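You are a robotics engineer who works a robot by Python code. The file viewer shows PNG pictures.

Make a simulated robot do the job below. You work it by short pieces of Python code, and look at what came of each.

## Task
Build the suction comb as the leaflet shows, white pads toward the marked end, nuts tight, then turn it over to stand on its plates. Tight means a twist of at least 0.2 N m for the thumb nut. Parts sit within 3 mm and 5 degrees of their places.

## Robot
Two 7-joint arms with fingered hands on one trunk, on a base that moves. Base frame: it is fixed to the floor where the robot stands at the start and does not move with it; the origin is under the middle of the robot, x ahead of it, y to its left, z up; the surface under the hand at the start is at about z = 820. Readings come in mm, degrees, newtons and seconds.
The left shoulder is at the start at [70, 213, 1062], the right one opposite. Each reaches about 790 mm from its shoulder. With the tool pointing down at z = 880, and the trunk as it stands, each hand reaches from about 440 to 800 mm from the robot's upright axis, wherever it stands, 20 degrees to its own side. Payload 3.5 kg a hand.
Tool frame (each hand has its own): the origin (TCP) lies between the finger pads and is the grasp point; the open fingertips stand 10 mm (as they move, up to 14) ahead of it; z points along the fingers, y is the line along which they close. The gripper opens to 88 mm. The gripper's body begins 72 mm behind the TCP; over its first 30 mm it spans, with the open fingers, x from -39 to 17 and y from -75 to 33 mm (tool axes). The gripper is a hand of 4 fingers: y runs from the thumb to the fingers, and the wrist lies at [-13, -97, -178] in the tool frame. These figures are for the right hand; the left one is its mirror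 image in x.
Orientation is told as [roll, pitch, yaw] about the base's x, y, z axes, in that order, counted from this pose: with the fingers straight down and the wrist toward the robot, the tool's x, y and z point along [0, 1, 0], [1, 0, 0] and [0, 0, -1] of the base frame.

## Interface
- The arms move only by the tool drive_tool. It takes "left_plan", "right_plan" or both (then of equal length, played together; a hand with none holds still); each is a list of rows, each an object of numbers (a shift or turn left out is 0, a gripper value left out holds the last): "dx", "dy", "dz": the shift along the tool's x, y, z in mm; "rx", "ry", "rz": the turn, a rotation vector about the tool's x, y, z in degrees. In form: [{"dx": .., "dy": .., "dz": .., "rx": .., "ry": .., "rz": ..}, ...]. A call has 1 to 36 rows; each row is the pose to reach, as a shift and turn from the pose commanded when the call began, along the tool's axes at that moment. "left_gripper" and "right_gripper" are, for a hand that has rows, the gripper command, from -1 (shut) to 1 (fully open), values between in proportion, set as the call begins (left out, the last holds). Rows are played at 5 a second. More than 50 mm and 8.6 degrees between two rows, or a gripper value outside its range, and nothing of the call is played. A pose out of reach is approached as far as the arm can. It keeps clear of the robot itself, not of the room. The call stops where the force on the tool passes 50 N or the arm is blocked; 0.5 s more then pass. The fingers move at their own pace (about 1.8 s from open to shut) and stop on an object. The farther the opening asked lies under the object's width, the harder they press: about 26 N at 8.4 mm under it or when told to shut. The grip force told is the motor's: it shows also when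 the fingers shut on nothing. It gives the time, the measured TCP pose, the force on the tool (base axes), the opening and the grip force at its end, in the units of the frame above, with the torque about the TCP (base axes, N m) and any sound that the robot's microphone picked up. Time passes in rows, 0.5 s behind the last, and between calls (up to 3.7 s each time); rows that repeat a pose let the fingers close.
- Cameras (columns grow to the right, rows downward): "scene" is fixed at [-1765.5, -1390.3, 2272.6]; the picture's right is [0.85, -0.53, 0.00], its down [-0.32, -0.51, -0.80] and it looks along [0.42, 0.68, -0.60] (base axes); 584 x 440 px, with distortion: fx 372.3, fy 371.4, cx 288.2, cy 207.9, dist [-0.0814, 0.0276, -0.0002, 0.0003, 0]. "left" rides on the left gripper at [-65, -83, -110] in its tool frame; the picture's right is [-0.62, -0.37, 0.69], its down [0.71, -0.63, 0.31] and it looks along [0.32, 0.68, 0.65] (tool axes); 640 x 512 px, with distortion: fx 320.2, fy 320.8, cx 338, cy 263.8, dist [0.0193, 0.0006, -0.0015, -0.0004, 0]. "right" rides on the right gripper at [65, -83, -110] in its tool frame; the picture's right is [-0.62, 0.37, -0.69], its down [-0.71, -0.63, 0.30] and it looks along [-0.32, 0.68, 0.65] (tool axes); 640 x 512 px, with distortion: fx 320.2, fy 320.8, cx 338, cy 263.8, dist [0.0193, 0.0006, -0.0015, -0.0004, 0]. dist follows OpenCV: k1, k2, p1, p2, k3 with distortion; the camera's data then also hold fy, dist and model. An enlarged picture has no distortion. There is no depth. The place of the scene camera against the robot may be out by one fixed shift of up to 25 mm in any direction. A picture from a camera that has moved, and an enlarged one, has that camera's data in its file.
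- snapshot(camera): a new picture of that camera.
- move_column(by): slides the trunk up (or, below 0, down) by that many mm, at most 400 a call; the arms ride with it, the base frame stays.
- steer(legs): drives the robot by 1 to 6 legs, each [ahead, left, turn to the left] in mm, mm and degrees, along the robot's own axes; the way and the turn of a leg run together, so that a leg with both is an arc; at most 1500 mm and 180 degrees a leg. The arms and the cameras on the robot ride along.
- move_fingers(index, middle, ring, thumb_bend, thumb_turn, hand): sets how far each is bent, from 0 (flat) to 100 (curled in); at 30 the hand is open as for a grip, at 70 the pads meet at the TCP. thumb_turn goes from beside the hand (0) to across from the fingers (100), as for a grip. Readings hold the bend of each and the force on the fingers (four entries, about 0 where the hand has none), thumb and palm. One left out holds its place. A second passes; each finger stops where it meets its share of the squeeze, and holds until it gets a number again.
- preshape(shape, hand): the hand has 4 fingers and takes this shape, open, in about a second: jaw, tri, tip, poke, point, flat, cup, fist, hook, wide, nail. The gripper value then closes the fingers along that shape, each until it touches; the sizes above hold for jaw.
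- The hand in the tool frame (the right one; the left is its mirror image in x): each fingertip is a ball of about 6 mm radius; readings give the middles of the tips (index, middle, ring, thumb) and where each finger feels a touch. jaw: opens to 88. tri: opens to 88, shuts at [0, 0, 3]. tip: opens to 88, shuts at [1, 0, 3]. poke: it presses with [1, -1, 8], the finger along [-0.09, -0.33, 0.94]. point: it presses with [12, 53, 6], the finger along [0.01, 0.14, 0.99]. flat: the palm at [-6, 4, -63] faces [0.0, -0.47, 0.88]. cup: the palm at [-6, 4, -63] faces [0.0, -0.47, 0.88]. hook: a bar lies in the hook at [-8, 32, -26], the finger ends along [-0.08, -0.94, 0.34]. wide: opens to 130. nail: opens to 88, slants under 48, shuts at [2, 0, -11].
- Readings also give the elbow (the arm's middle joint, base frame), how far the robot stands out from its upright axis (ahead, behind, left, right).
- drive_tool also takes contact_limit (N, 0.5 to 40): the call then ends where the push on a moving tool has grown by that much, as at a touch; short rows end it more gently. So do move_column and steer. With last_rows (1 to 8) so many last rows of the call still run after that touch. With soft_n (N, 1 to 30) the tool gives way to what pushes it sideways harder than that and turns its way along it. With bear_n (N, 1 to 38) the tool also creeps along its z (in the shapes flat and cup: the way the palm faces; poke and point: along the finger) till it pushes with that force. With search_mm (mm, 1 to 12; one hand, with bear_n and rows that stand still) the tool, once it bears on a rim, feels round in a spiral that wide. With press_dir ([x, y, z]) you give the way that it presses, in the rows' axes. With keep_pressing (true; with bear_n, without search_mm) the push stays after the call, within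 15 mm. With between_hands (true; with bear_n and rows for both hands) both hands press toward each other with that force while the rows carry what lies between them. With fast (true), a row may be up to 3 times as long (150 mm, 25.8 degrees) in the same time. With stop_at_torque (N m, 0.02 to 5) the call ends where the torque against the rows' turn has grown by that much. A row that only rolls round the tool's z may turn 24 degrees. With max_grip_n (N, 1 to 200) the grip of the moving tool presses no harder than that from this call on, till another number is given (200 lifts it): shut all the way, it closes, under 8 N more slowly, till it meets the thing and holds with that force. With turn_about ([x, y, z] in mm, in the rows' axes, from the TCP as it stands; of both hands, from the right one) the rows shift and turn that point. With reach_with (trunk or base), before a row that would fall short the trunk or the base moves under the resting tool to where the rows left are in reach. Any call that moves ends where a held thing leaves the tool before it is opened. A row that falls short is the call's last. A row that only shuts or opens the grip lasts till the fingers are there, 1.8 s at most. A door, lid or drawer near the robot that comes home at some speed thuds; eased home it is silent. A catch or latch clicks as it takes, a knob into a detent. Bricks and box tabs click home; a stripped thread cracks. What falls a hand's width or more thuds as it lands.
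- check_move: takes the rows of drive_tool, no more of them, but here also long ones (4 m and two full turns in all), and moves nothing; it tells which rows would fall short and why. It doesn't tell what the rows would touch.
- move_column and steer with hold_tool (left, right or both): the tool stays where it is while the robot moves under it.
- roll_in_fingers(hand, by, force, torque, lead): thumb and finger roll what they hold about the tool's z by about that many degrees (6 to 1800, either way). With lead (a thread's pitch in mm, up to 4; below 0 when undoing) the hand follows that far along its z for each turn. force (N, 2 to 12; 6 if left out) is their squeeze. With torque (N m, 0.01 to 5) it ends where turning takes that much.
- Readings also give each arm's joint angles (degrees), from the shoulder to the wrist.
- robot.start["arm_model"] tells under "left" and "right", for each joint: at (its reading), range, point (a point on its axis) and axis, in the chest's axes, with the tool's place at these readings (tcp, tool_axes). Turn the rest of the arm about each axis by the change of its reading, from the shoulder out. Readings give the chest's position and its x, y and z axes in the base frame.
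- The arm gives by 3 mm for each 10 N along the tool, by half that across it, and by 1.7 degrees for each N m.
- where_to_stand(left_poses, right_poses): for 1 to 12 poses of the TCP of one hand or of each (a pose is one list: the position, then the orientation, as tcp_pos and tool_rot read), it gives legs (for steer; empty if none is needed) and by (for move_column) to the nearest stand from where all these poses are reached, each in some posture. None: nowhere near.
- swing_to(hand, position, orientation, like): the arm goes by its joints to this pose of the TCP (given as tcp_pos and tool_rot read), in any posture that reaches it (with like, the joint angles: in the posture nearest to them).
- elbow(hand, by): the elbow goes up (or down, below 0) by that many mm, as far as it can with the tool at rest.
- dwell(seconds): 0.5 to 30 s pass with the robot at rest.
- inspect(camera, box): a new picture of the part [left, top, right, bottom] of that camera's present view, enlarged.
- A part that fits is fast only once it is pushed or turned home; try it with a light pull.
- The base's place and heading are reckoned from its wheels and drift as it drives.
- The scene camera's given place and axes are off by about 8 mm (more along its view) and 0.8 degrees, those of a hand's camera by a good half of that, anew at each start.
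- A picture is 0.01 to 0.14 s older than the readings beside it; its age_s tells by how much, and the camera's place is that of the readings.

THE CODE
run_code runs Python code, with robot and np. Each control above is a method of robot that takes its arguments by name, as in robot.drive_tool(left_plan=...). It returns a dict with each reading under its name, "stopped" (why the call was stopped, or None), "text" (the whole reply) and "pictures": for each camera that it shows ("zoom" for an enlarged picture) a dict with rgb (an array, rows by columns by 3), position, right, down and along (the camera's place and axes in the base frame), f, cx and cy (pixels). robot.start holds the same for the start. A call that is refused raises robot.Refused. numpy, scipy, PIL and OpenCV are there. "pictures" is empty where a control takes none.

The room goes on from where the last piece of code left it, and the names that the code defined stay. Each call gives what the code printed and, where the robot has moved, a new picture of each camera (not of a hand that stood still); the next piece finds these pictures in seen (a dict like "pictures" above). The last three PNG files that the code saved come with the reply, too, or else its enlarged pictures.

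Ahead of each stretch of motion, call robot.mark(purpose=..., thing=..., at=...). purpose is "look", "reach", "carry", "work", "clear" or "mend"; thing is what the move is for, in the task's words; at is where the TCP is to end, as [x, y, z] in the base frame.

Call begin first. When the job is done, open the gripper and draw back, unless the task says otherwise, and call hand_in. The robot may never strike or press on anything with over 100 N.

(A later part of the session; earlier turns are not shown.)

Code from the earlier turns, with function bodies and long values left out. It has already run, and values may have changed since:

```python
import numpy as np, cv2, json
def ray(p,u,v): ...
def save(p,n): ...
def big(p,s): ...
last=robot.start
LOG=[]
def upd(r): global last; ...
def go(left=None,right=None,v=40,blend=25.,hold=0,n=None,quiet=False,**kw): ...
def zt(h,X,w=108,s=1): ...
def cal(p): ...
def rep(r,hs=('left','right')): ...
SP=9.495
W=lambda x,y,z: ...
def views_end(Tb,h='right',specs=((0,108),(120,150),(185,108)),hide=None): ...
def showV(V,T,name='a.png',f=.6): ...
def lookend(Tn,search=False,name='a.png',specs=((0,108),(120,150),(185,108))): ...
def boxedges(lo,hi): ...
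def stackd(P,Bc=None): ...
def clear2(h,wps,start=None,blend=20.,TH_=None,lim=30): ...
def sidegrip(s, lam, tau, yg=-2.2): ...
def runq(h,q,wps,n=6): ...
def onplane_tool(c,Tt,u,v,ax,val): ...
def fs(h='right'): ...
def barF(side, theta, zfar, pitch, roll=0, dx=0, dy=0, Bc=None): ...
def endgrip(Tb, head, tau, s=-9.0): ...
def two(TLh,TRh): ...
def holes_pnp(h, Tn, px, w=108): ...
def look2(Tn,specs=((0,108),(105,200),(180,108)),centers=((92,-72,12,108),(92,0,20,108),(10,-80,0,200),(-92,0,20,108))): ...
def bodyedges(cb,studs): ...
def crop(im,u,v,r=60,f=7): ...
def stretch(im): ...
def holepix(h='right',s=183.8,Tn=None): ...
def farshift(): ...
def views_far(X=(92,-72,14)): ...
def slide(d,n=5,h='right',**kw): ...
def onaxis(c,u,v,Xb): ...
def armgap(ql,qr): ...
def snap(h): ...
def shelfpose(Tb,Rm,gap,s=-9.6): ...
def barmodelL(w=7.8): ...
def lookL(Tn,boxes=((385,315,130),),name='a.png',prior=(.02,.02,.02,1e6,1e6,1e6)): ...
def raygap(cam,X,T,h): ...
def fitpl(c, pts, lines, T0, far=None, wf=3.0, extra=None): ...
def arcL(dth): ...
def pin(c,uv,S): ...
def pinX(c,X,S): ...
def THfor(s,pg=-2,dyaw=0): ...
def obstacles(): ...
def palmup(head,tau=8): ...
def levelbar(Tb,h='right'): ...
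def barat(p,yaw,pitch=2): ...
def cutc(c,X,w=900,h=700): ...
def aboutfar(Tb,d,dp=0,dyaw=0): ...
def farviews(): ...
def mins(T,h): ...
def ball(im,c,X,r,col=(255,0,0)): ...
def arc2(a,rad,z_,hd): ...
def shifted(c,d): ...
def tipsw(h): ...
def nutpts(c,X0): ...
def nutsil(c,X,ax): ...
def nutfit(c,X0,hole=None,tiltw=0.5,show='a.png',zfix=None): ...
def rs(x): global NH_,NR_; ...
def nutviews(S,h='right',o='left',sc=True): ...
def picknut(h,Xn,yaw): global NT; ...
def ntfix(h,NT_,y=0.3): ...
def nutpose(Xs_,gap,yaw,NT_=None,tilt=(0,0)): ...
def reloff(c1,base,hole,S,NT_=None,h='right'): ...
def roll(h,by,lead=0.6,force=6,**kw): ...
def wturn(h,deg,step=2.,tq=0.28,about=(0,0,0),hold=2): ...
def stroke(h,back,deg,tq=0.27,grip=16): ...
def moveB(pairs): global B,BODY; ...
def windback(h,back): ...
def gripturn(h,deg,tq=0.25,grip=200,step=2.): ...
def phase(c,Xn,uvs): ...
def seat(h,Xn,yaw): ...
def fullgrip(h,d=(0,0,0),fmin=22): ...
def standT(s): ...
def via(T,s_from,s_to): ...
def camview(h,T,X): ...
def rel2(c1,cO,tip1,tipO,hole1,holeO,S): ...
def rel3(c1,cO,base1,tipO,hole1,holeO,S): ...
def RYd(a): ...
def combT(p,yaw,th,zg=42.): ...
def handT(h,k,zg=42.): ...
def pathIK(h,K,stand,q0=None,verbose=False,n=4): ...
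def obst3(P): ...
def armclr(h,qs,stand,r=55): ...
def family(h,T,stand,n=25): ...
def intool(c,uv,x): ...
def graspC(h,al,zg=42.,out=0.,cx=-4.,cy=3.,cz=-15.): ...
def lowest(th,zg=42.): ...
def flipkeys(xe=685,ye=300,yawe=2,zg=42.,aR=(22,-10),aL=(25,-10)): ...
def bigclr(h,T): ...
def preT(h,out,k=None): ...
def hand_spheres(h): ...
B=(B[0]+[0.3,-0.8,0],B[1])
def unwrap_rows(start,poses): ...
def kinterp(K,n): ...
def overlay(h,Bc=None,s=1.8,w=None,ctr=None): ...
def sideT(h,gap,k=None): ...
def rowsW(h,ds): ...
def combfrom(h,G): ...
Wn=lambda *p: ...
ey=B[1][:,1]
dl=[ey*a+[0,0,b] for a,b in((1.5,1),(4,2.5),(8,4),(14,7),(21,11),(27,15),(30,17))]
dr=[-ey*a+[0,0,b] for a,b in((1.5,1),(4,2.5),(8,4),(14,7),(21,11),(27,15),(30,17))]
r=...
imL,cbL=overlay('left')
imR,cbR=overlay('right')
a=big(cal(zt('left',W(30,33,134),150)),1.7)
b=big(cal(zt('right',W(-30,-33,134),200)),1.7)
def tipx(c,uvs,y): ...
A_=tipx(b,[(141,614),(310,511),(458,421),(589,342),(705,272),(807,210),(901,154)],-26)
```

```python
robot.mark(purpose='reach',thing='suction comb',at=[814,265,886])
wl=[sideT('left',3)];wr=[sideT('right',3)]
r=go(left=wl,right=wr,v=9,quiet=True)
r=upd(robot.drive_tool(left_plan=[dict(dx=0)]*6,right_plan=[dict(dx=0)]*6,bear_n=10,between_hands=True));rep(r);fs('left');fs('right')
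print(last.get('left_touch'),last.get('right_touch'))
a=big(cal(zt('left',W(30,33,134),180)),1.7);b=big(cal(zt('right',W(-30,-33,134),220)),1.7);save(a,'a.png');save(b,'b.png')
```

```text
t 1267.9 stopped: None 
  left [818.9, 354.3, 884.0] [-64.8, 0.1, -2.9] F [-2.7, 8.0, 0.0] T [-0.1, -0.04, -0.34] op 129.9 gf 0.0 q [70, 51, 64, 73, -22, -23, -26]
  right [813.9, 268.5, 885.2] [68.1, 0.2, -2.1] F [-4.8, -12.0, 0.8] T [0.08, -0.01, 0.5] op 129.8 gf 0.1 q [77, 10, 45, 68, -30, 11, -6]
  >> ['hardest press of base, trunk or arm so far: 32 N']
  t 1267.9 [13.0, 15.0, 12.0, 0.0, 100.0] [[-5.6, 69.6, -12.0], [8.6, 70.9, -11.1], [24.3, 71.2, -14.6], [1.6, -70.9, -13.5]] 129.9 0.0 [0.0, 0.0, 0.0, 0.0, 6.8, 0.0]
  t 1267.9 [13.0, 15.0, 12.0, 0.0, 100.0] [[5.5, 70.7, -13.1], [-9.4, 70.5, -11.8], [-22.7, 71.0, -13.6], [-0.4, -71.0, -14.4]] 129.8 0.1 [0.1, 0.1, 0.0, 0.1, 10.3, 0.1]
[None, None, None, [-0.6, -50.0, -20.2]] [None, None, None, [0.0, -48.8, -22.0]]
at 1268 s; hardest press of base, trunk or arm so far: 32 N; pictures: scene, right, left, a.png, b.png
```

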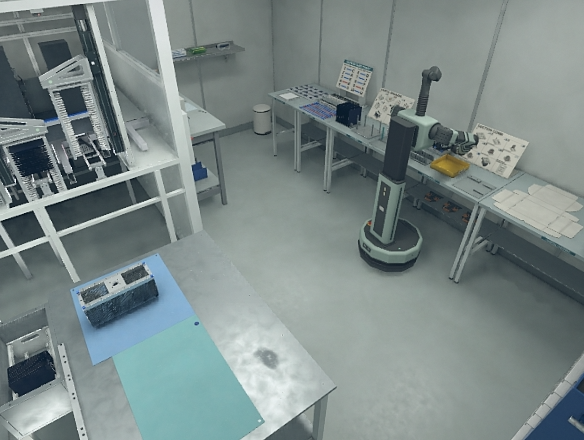

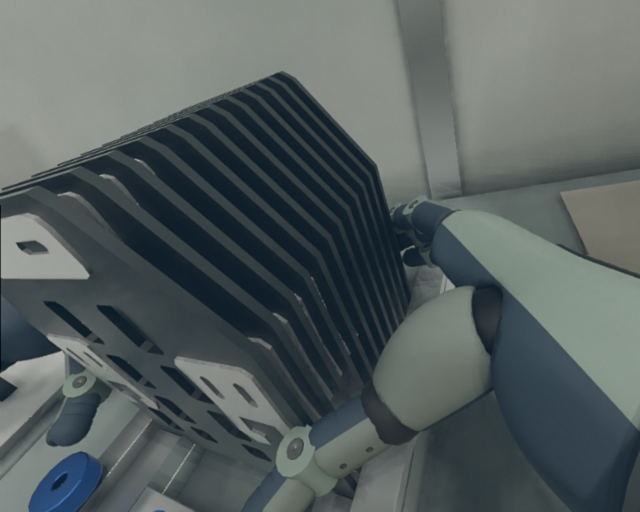

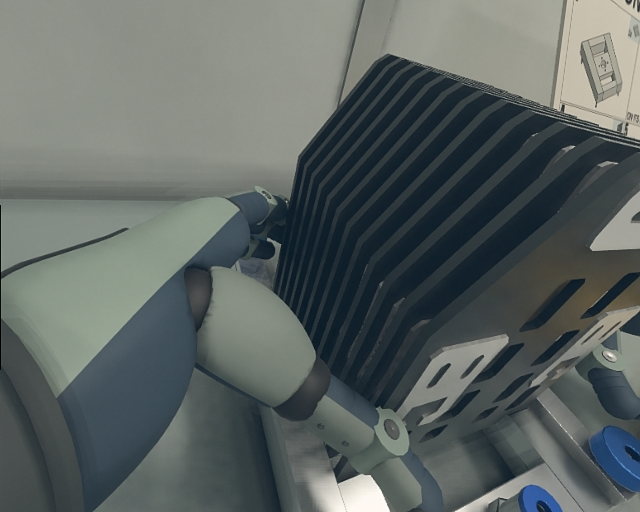

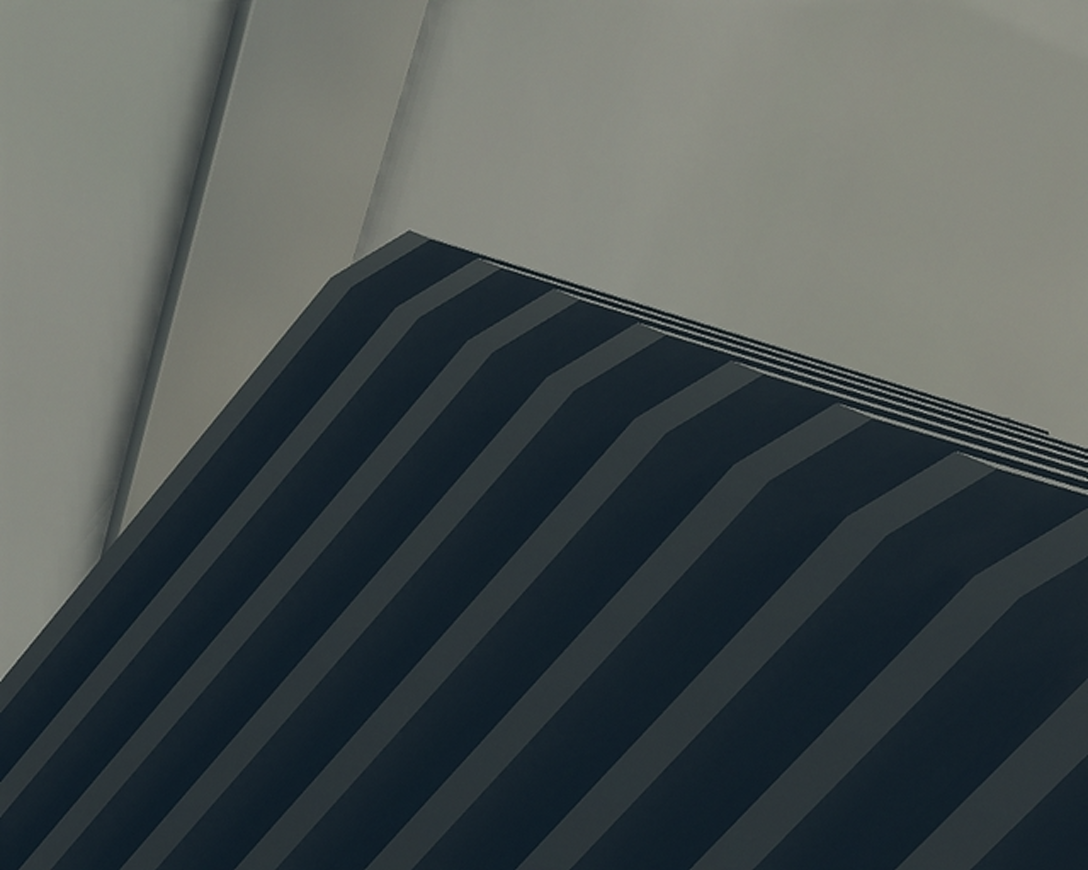

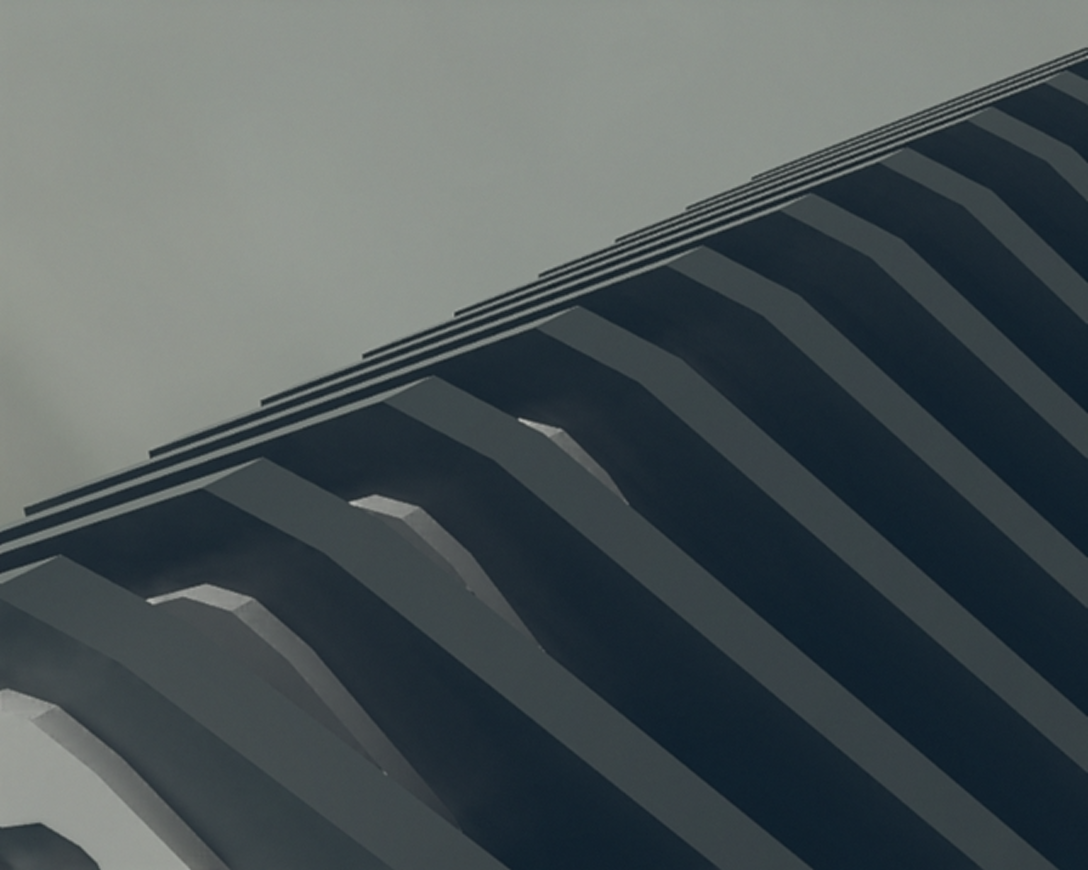

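```python
robot.mark(purpose='carry',thing='suction comb',at=[690,247,908])
r=upd(robot.drive_tool(left_plan=[dict(dx=0)]*2,right_plan=[dict(dx=0)]*2,left_gripper=-1,right_gripper=-1,max_grip_n=200));rep(r);fs('left');fs('right')
print(last.get('left_touch'),last.get('right_touch'))
a=big(cal(zt('left',W(30,33,134),180)),1.7);b=big(cal(zt('right',W(-30,-33,134),240)),1.7);save(a,'a.png');save(b,'b.png')
```

```text
t 1273.5 stopped: None 
  left [819.3, 353.9, 884.5] [-64.7, 0.0, -2.6] F [-0.8, 7.9, 0.4] T [-0.05, -0.02, -0.18] op 124.0 gf 5.8 q [70, 51, 64, 74, -22, -22, -26]
  right [814.1, 268.7, 885.4] [67.8, 0.5, -2.1] F [-6.8, -12.1, 3.5] T [-0.02, 0.14, 0.25] op 124.5 gf 4.7 q [77, 10, 45, 68, -30, 11, -6]
  >> ['hardest press of base, trunk or arm so far: 32 N']
  t 1273.5 [15.0, 22.0, 20.0, 0.0, 100.0] [[-5.4, 68.7, -11.1], [8.7, 62.0, -3.8], [22.9, 63.5, -7.5], [1.7, -70.6, -11.9]] 124.0 5.8 [1.6, 1.9, 1.4, 0.1, 8.6, 0.0]
  t 1273.5 [15.0, 21.0, 19.0, 0.0, 100.0] [[5.0, 67.6, -11.0], [-9.2, 62.5, -6.0], [-23.2, 62.7, -6.9], [-1.7, -69.4, -13.2]] 124.5 4.7 [1.7, 1.7, 1.6, 0.0, 13.9, 0.0]
[[-6.6, 58.4, -25.0], [9.0, 58.4, -4.9], [23.0, 58.1, -10.4], [0.3, -50.8, -20.6]] [[7.4, 57.8, -24.8], [-8.7, 57.6, -4.6], [-23.8, 58.4, -12.9], [-2.2, -48.1, -21.8]]
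at 1276 s; hardest press of base, trunk or arm so far: 32 N; pictures: scene, right, left, a.png, b.png
```

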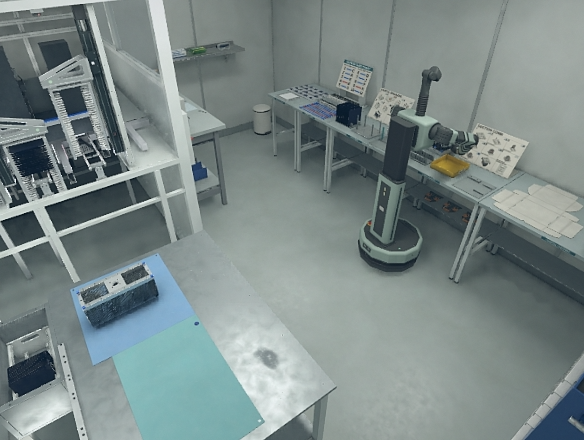

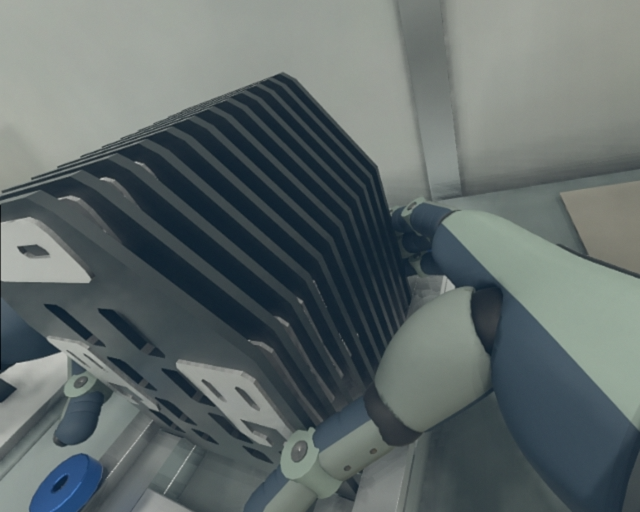

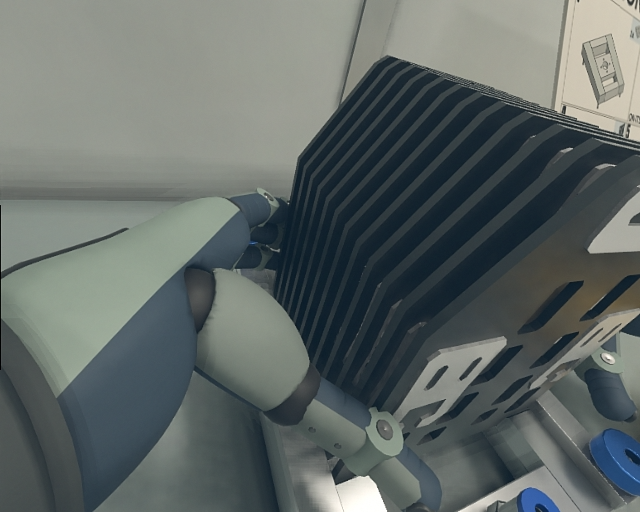

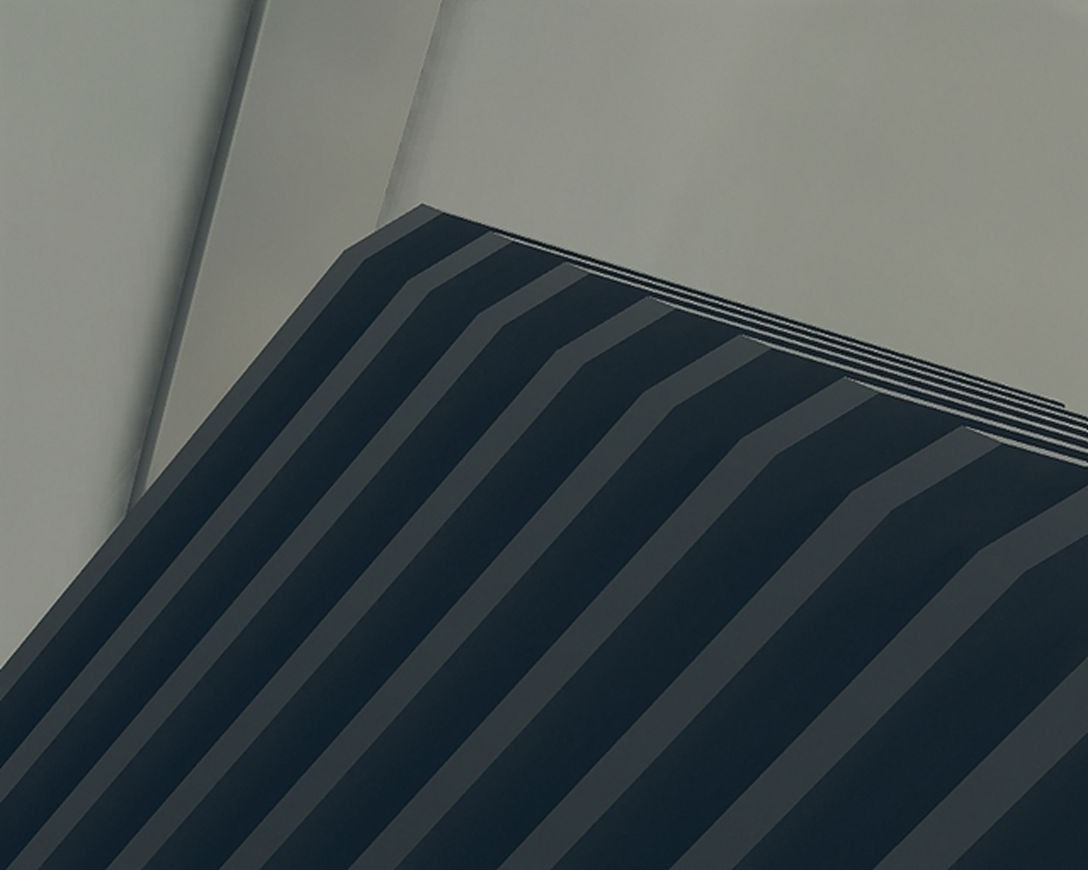

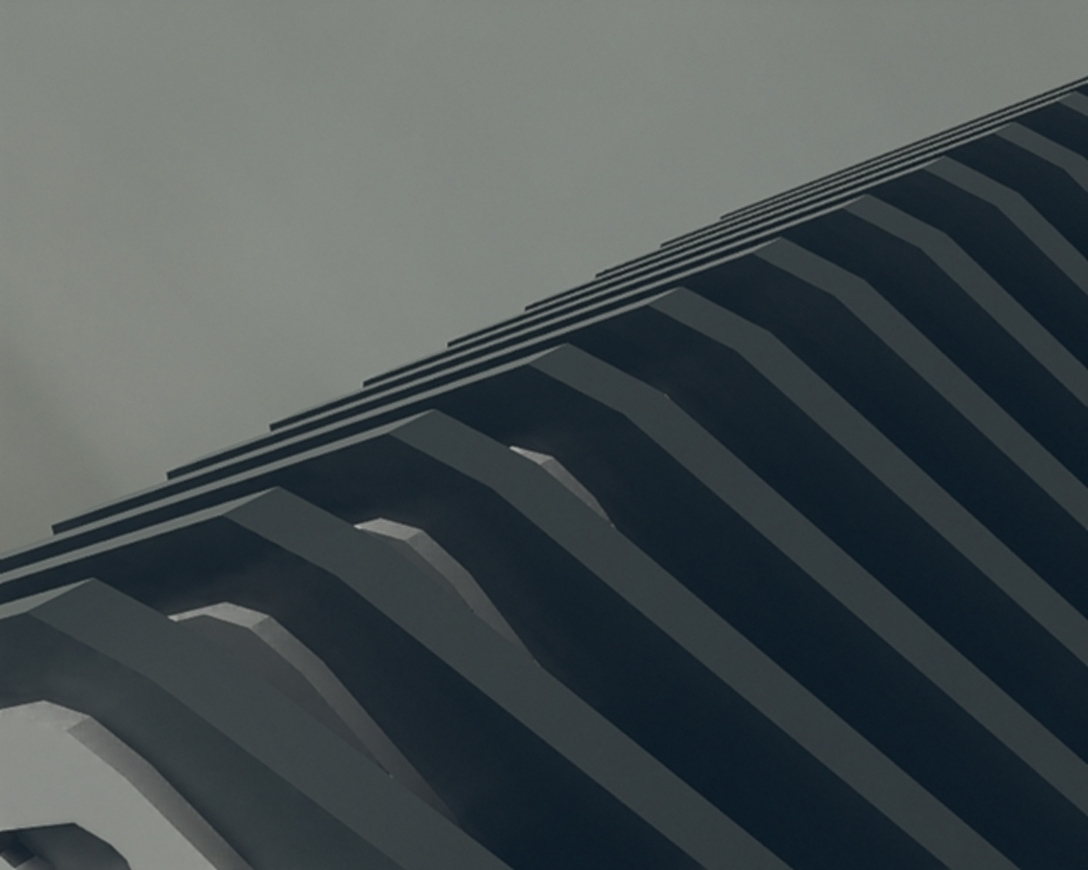

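```python
r=upd(robot.move_fingers(hand='right',index=36,middle=38,ring=38,thumb_bend=30));fs('right')
r=upd(robot.move_fingers(hand='left',index=36,middle=38,ring=38,thumb_bend=30));rep(r);fs('left');fs('right')
print(last.get('left_touch'),last.get('right_touch'))
```

```text
t 1279.7 [15.0, 23.0, 22.0, 0.0, 100.0] [[5.4, 68.2, -8.5], [-10.2, 61.8, -1.9], [-23.2, 60.6, -4.2], [-5.3, -66.2, -7.3]] 119.0 17.8 [5.9, 3.7, 5.6, 0.0, 20.7, 0.0]
t 1281.4 stopped: None 
  left [820.5, 355.6, 886.2] [-64.8, -0.4, -2.5] F [4.5, 10.1, 0.3] T [-0.14, -0.3, -0.42] op 116.9 gf 10.9 q [69, 51, 64, 73, -22, -23, -26]
  right [816.2, 265.8, 886.2] [68.0, -0.5, -2.4] F [-6.0, -15.0, 4.4] T [0.15, -0.37, 0.29] op 119.4 gf 19.0 q [77, 10, 45, 68, -31, 12, -7]
  >> ['hardest press of base, trunk or arm so far: 32 N']
  t 1281.4 [17.0, 24.0, 23.0, 0.0, 100.0] [[-4.5, 65.7, -7.6], [10.6, 59.3, -0.7], [23.9, 59.1, -3.8], [5.3, -66.1, -7.5]] 116.9 10.9 [4.1, 2.9, 3.9, 0.0, 10.6, 0.0]
  t 1281.4 [14.0, 23.0, 22.0, 0.0, 99.0] [[4.1, 68.4, -9.1], [-10.6, 60.0, -1.6], [-24.4, 60.2, -4.7], [-2.2, -65.9, -7.5]] 119.4 19.0 [7.6, 3.4, 4.9, 0.0, 22.4, 0.0]
[[-7.8, 55.6, -22.4], [9.7, 55.3, -1.4], [23.7, 55.0, -4.8], [1.1, -52.4, -17.8]] [[6.3, 56.8, -22.2], [-10.6, 55.8, -1.5], [-23.8, 55.7, -9.0], [-0.5, -51.0, -20.4]]
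at 1281 s; hardest press of base, trunk or arm so far: 32 N; pictures: scene, right, left
```

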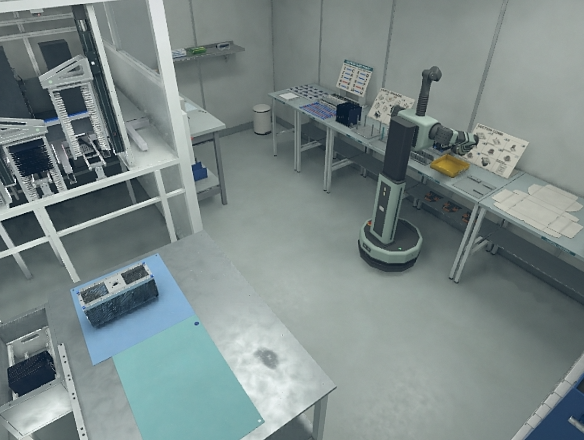

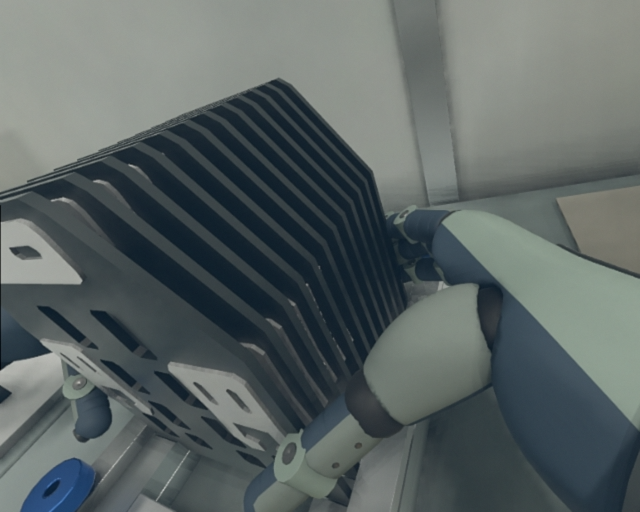

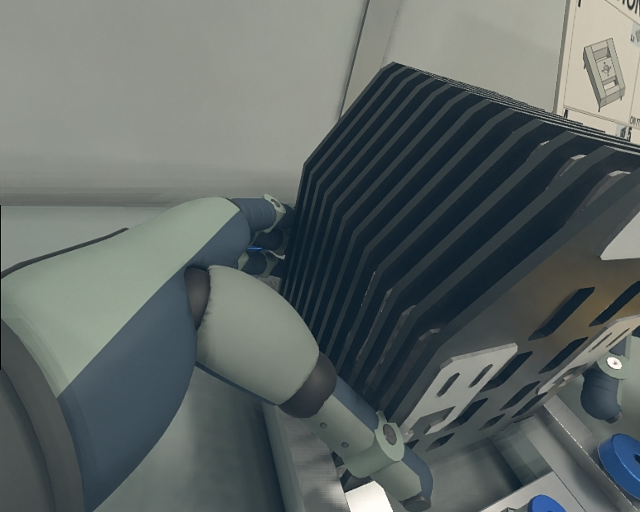

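```python
r=upd(robot.drive_tool(left_plan=rowsW('left',[(1,0,0),(2,0,0),(2,0,0)]),right_plan=rowsW('right',[(-1,0,0),(-2,0,0),(-2,0,0)]),left_gripper=-1,right_gripper=-1));rep(r);fs('left');fs('right')
print(last.get('left_touch'),last.get('right_touch'))
imL,cbL=overlay('left');imR,cbR=overlay('right');save(imL,'a.png');save(imR,'b.png')
```

```text
t 1282.5 stopped: None HEARD pop
  left [820.0, 356.7, 884.2] [-65.0, -0.3, -2.7] F [-5.5, 12.3, 4.2] T [-0.09, -0.24, -0.19] op 108.2 gf 25.9 q [69, 51, 64, 73, -22, -23, -26]
  right [815.7, 265.6, 886.2] [68.0, -0.1, -2.5] F [1.4, -13.0, 1.6] T [0.13, -0.12, 0.29] op 98.7 gf 5.8 q [77, 11, 45, 68, -30, 12, -7]
  >> ['hardest press of base, trunk or arm so far: 32 N']
  t 1282.5 [21.0, 24.0, 23.0, 0.0, 100.0] [[-4.9, 62.0, -5.4], [9.2, 58.7, -0.4], [23.0, 59.2, -4.6], [4.5, -56.5, -2.4]] 108.2 25.9 [18.9, 10.2, 7.9, 0.0, 43.2, 0.0]
  t 1282.5 [16.0, 23.0, 21.0, 3.0, 100.0] [[5.0, 67.3, -7.6], [-9.4, 60.9, -1.8], [-23.0, 61.1, -5.9], [-3.4, -62.4, -5.2]] 98.7 5.8 [9.5, 4.1, 3.2, 0.0, 17.4, 0.0]
[[-6.7, 55.9, -21.1], [8.5, 56.7, -0.8], [22.2, 56.4, -6.9], [3.4, -50.5, -13.7]] [[6.7, 57.0, -22.6], [-8.6, 57.3, -2.1], [-22.6, 57.2, -10.0], [-1.2, -48.2, -22.0]]
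at 1284 s; hardest press of base, trunk or arm so far: 32 N; pictures: scene, right, left, a.png, b.png
```

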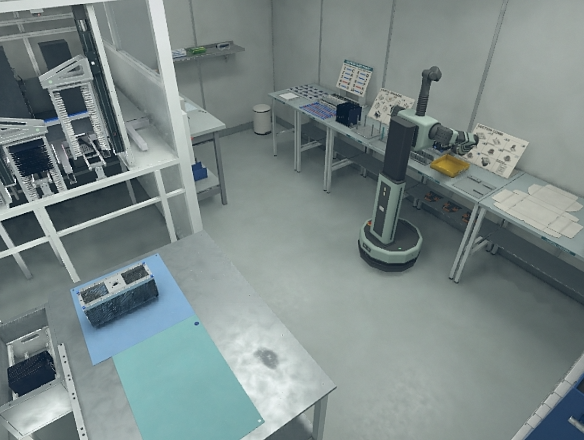

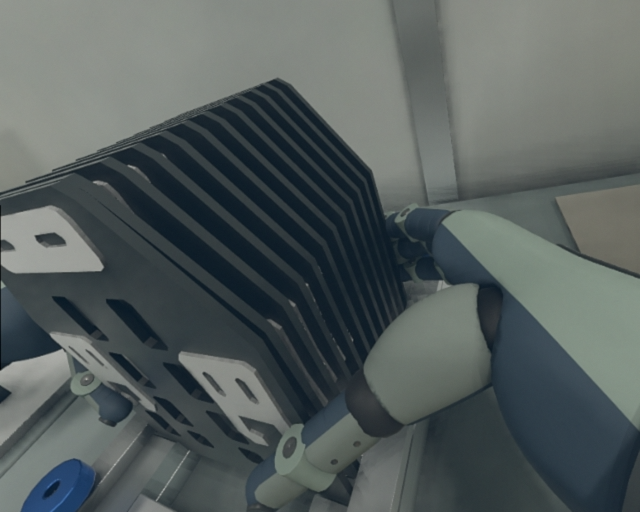

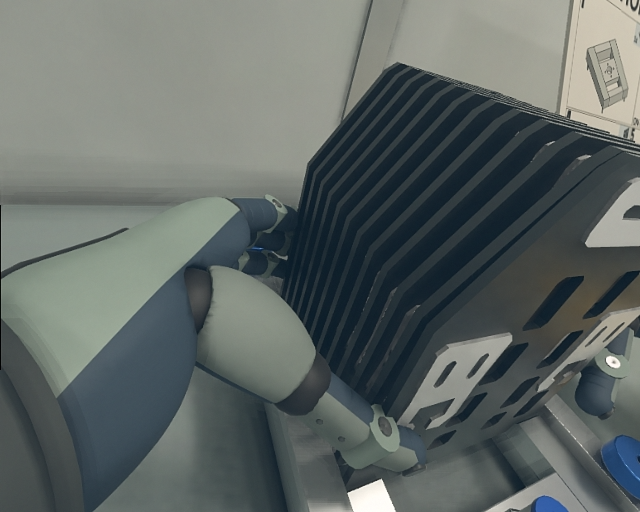

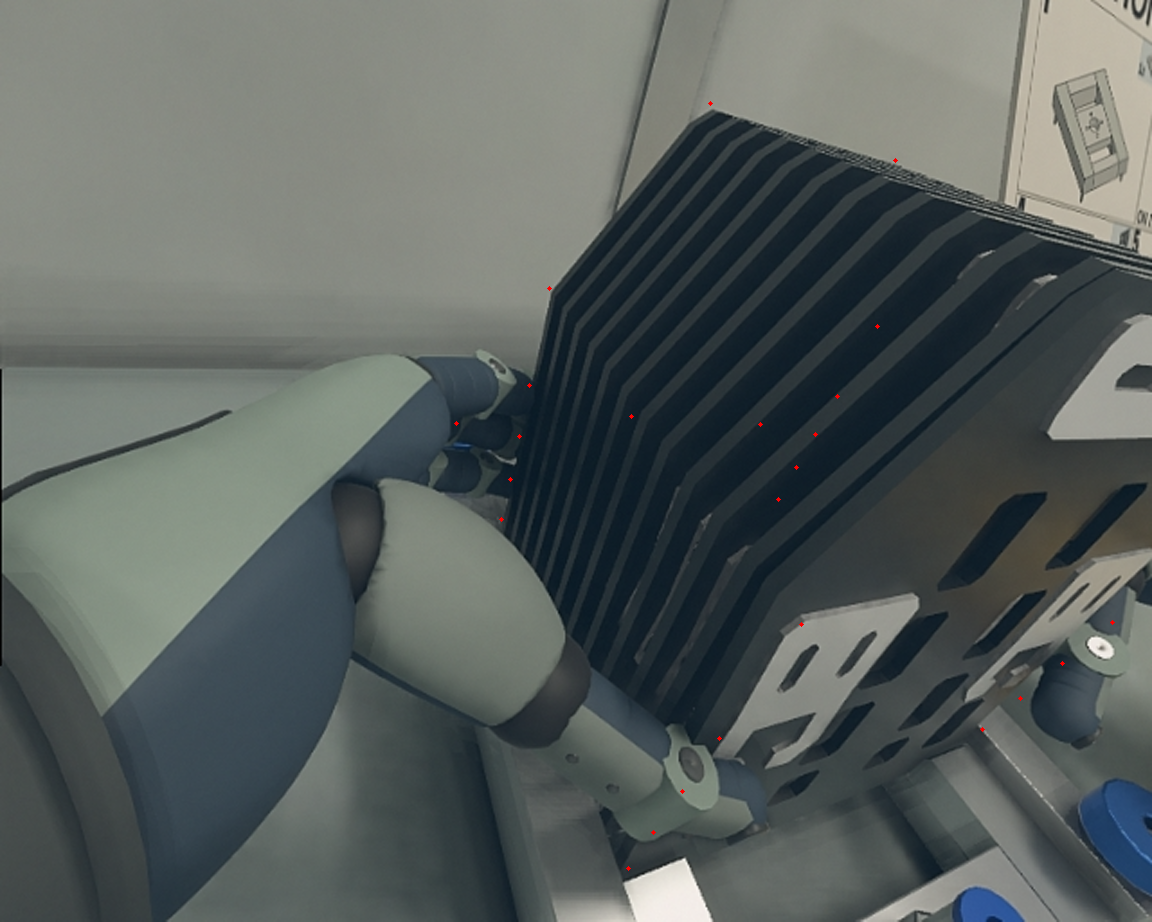

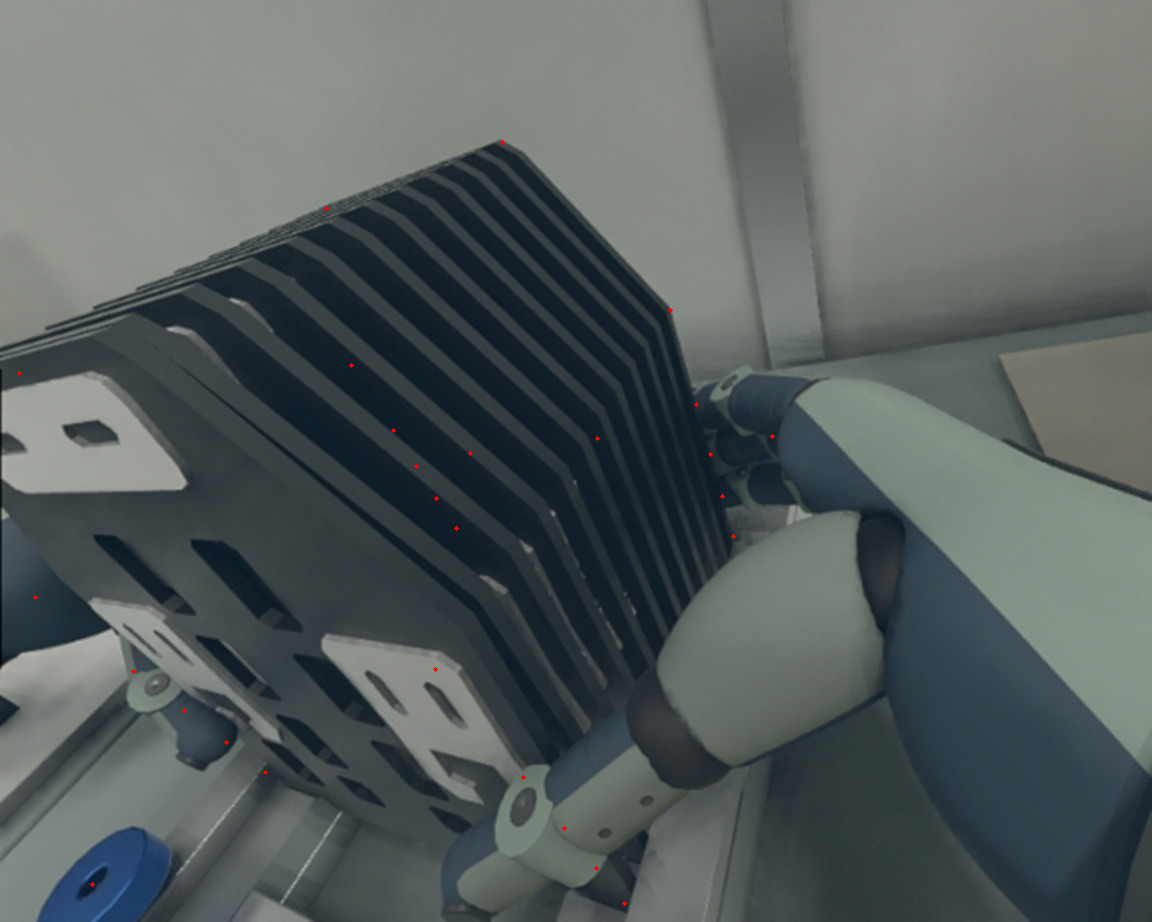

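```python
robot.mark(purpose='mend',thing='near end plate of the suction comb',at=[812,239,900])
dl=[ey*a+[0,0,b] for a,b in((1.5,0),(4,1.5),(8,4),(14,7),(21,11),(27,15),(30,17))];dr=[-ey*a+[0,0,b] for a,b in((1.5,0),(4,1.5),(8,4),(14,7),(21,11),(27,15),(30,17))]
r=upd(robot.drive_tool(left_plan=rowsW('left',dl),right_plan=rowsW('right',dr),left_gripper=1,right_gripper=1,max_grip_n=200));rep(r);fs('left');fs('right')
a=big(cal(zt('left',W(30,33,134),150)),1.7);b=big(cal(zt('right',W(-30,-33,134),200)),1.7);save(a,'a.png');save(b,'b.png')
c=big(cal(zt('left',W(-52,-50,8),140)),1.7);save(stretch(c['rgb']),'c.png')
```

```text
t 1286.9 stopped: None 
  left [822.0, 380.9, 900.4] [-65.0, 0.1, -2.4] F [-0.2, 0.4, 0.4] T [0.02, -0.02, -0.02] op 129.8 gf 0.1 q [72, 54, 63, 74, -21, -26, -25]
  right [811.8, 244.5, 901.6] [68.0, 0.2, -2.5] F [-0.2, 0.2, 0.3] T [-0.03, -0.04, -0.01] op 130.2 gf 0.1 q [81, 15, 44, 75, -31, 12, -7]
  >> ['hardest press of base, trunk or arm so far: 32 N']
  t 1286.9 [13.0, 15.0, 12.0, 0.0, 100.0] [[-4.9, 69.9, -12.6], [9.5, 71.5, -11.2], [22.7, 70.7, -14.3], [0.2, -70.6, -13.3]] 129.8 0.1 [0.0, 0.0, 0.0, 0.0, 0.1, 0.0]
  t 1286.9 [13.0, 15.0, 12.0, 0.0, 100.0] [[5.1, 69.2, -12.2], [-9.4, 71.1, -10.2], [-22.4, 70.4, -15.2], [-0.3, -71.1, -13.5]] 130.2 0.1 [0.1, 0.1, 0.1, 0.0, 0.0, 0.0]
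at 1287 s; hardest press of base, trunk or arm so far: 32 N; pictures: scene, right, left, a.png, b.png, c.png
```

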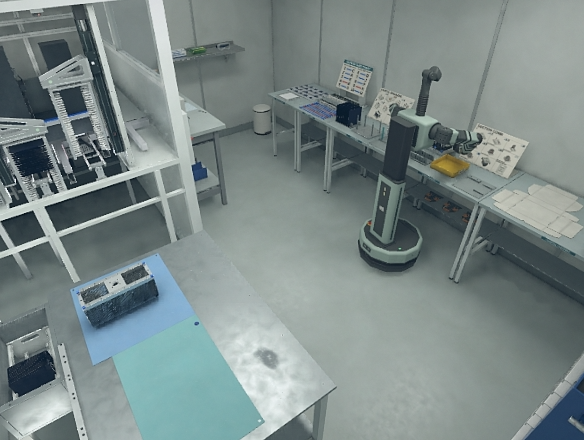

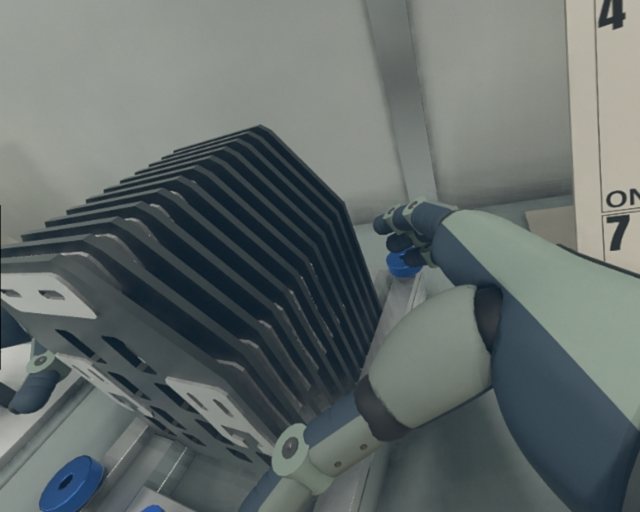

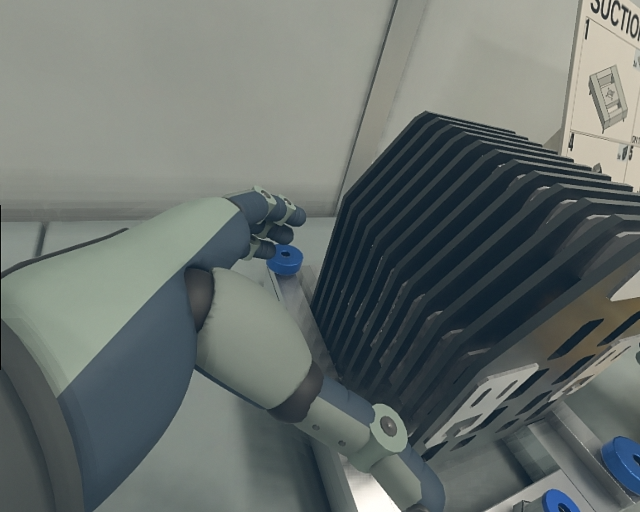

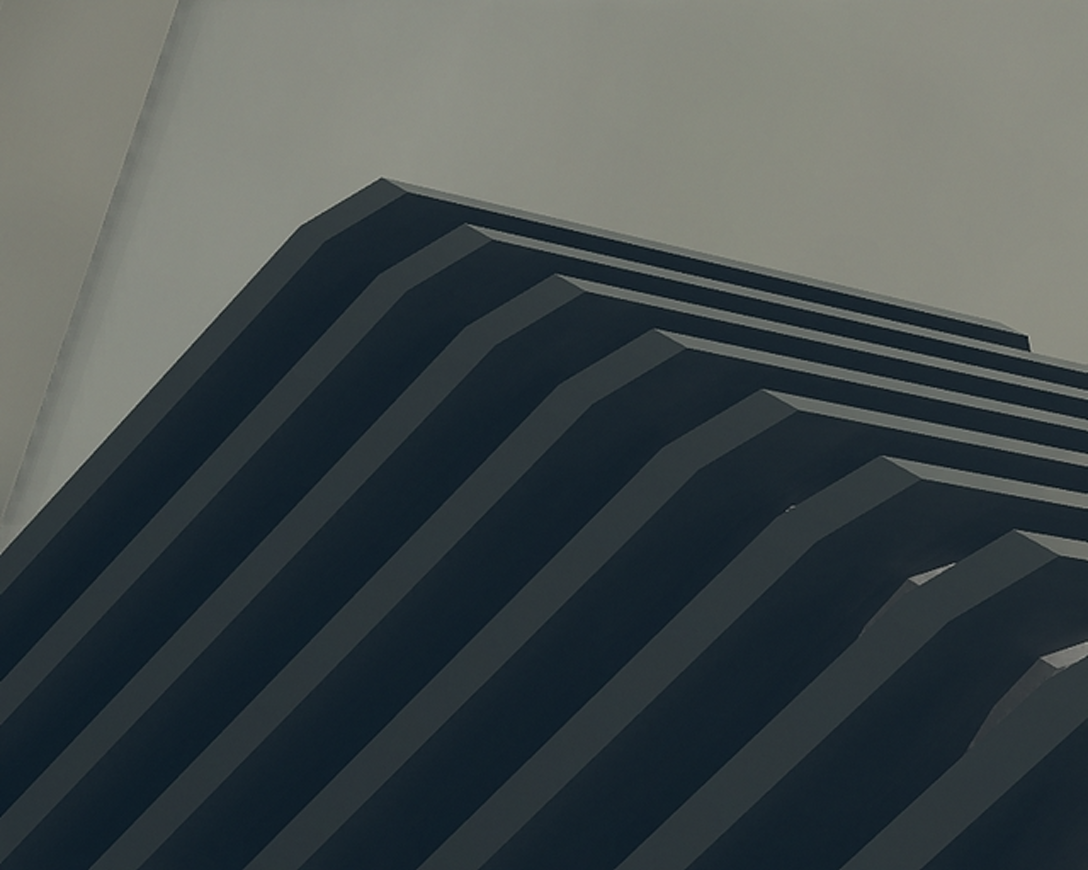

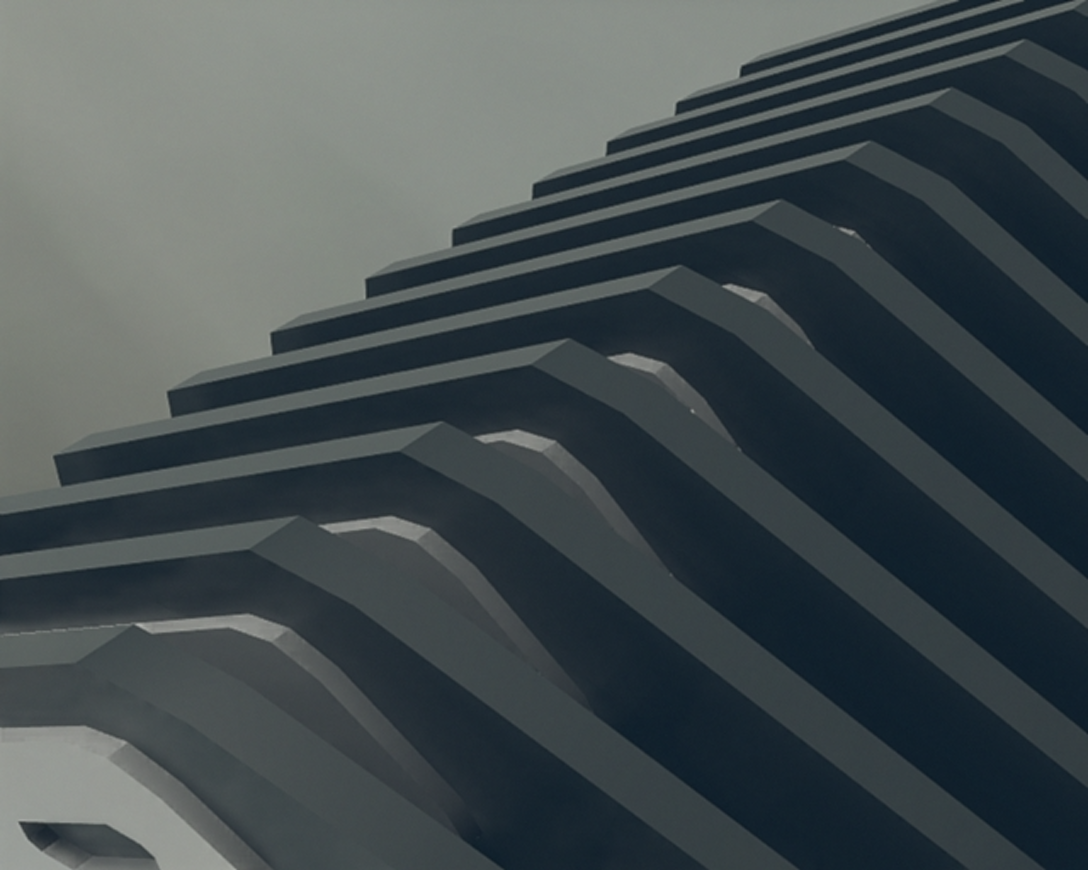

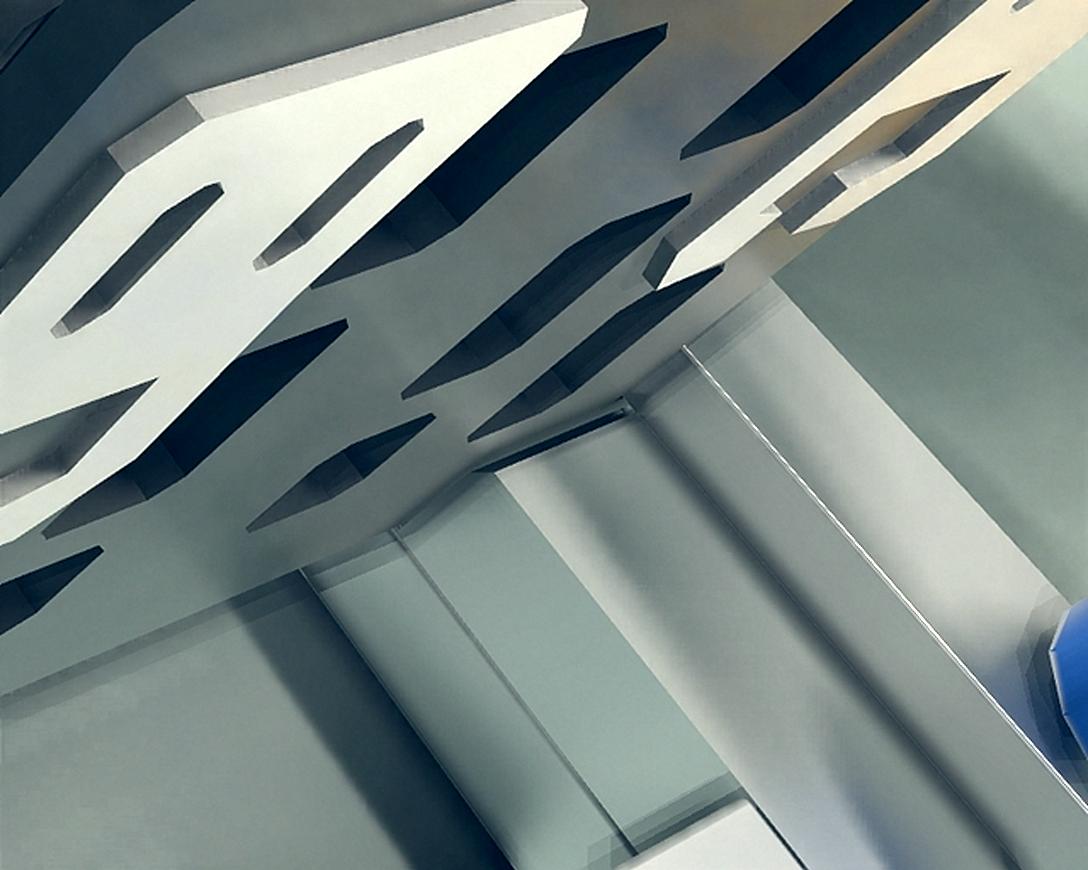

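```python
A_=tipx(b,[(134,625),(299,516),(444,421),(570,339),(681,265),(780,200),(869,141)],-26);print(A_.round(2),np.diff(A_,axis=0).round(2))
A_=tipx(a,[(382,178),(466,224),(556,274),(655,329),(763,389),(883,456),(1014,530)],26);print(np.diff(A_,axis=0).round(2))
print(robot.dwell.__doc__ if hasattr(robot.dwell,'__doc__') else '');print(LOG[-2]['text'][-400:])
b2=big(cal(zt('right',W(-50,-10,134),200)),1.7);save(b2,'a.png')
c2=big(cal(zt('right',W(-52,50,8),120)),1.7);save(stretch(c2['rgb']),'b.png')
```

```text
[[-47.63 135.33]
 [-37.57 135.4 ]
 [-27.46 135.43]
 [-17.49 135.44]
 [ -7.51 135.54]
 [  2.4  135.59]
 [ 12.33 135.66]] [[10.06  0.07]
 [10.11  0.04]
 [ 9.97  0.01]
 [ 9.98  0.1 ]
 [ 9.91  0.04]
 [ 9.93  0.08]]
[[-10.17   0.06]
 [-10.01   0.02]
 [-10.06   0.02]
 [ -9.98   0.02]
 [-10.05   0.01]
 [ -9.91  -0.03]]
None
of: [50.0, -120.0]
right joints allow a turn about the tool's z of: [100.0, -30.0]
trunk travel left (down, up): [-780.0, 60.0]
robot x, y, heading: [233.1, 196.9, -3.3]
stands out: [652.0, 265.0, 498.0, 323.0]
chest position: [237.3, 197.7, 1215.6]
chest axes: [[0.9985, -0.0554, -0.0021], [0.0554, 0.9985, -0.0006], [0.0022, 0.0005, 1.0]]
heard: pop
hardest press of base, trunk or arm so far: 32 N
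at 1287 s; hardest press of base, trunk or arm so far: 32 N; pictures: a.png, b.png
```

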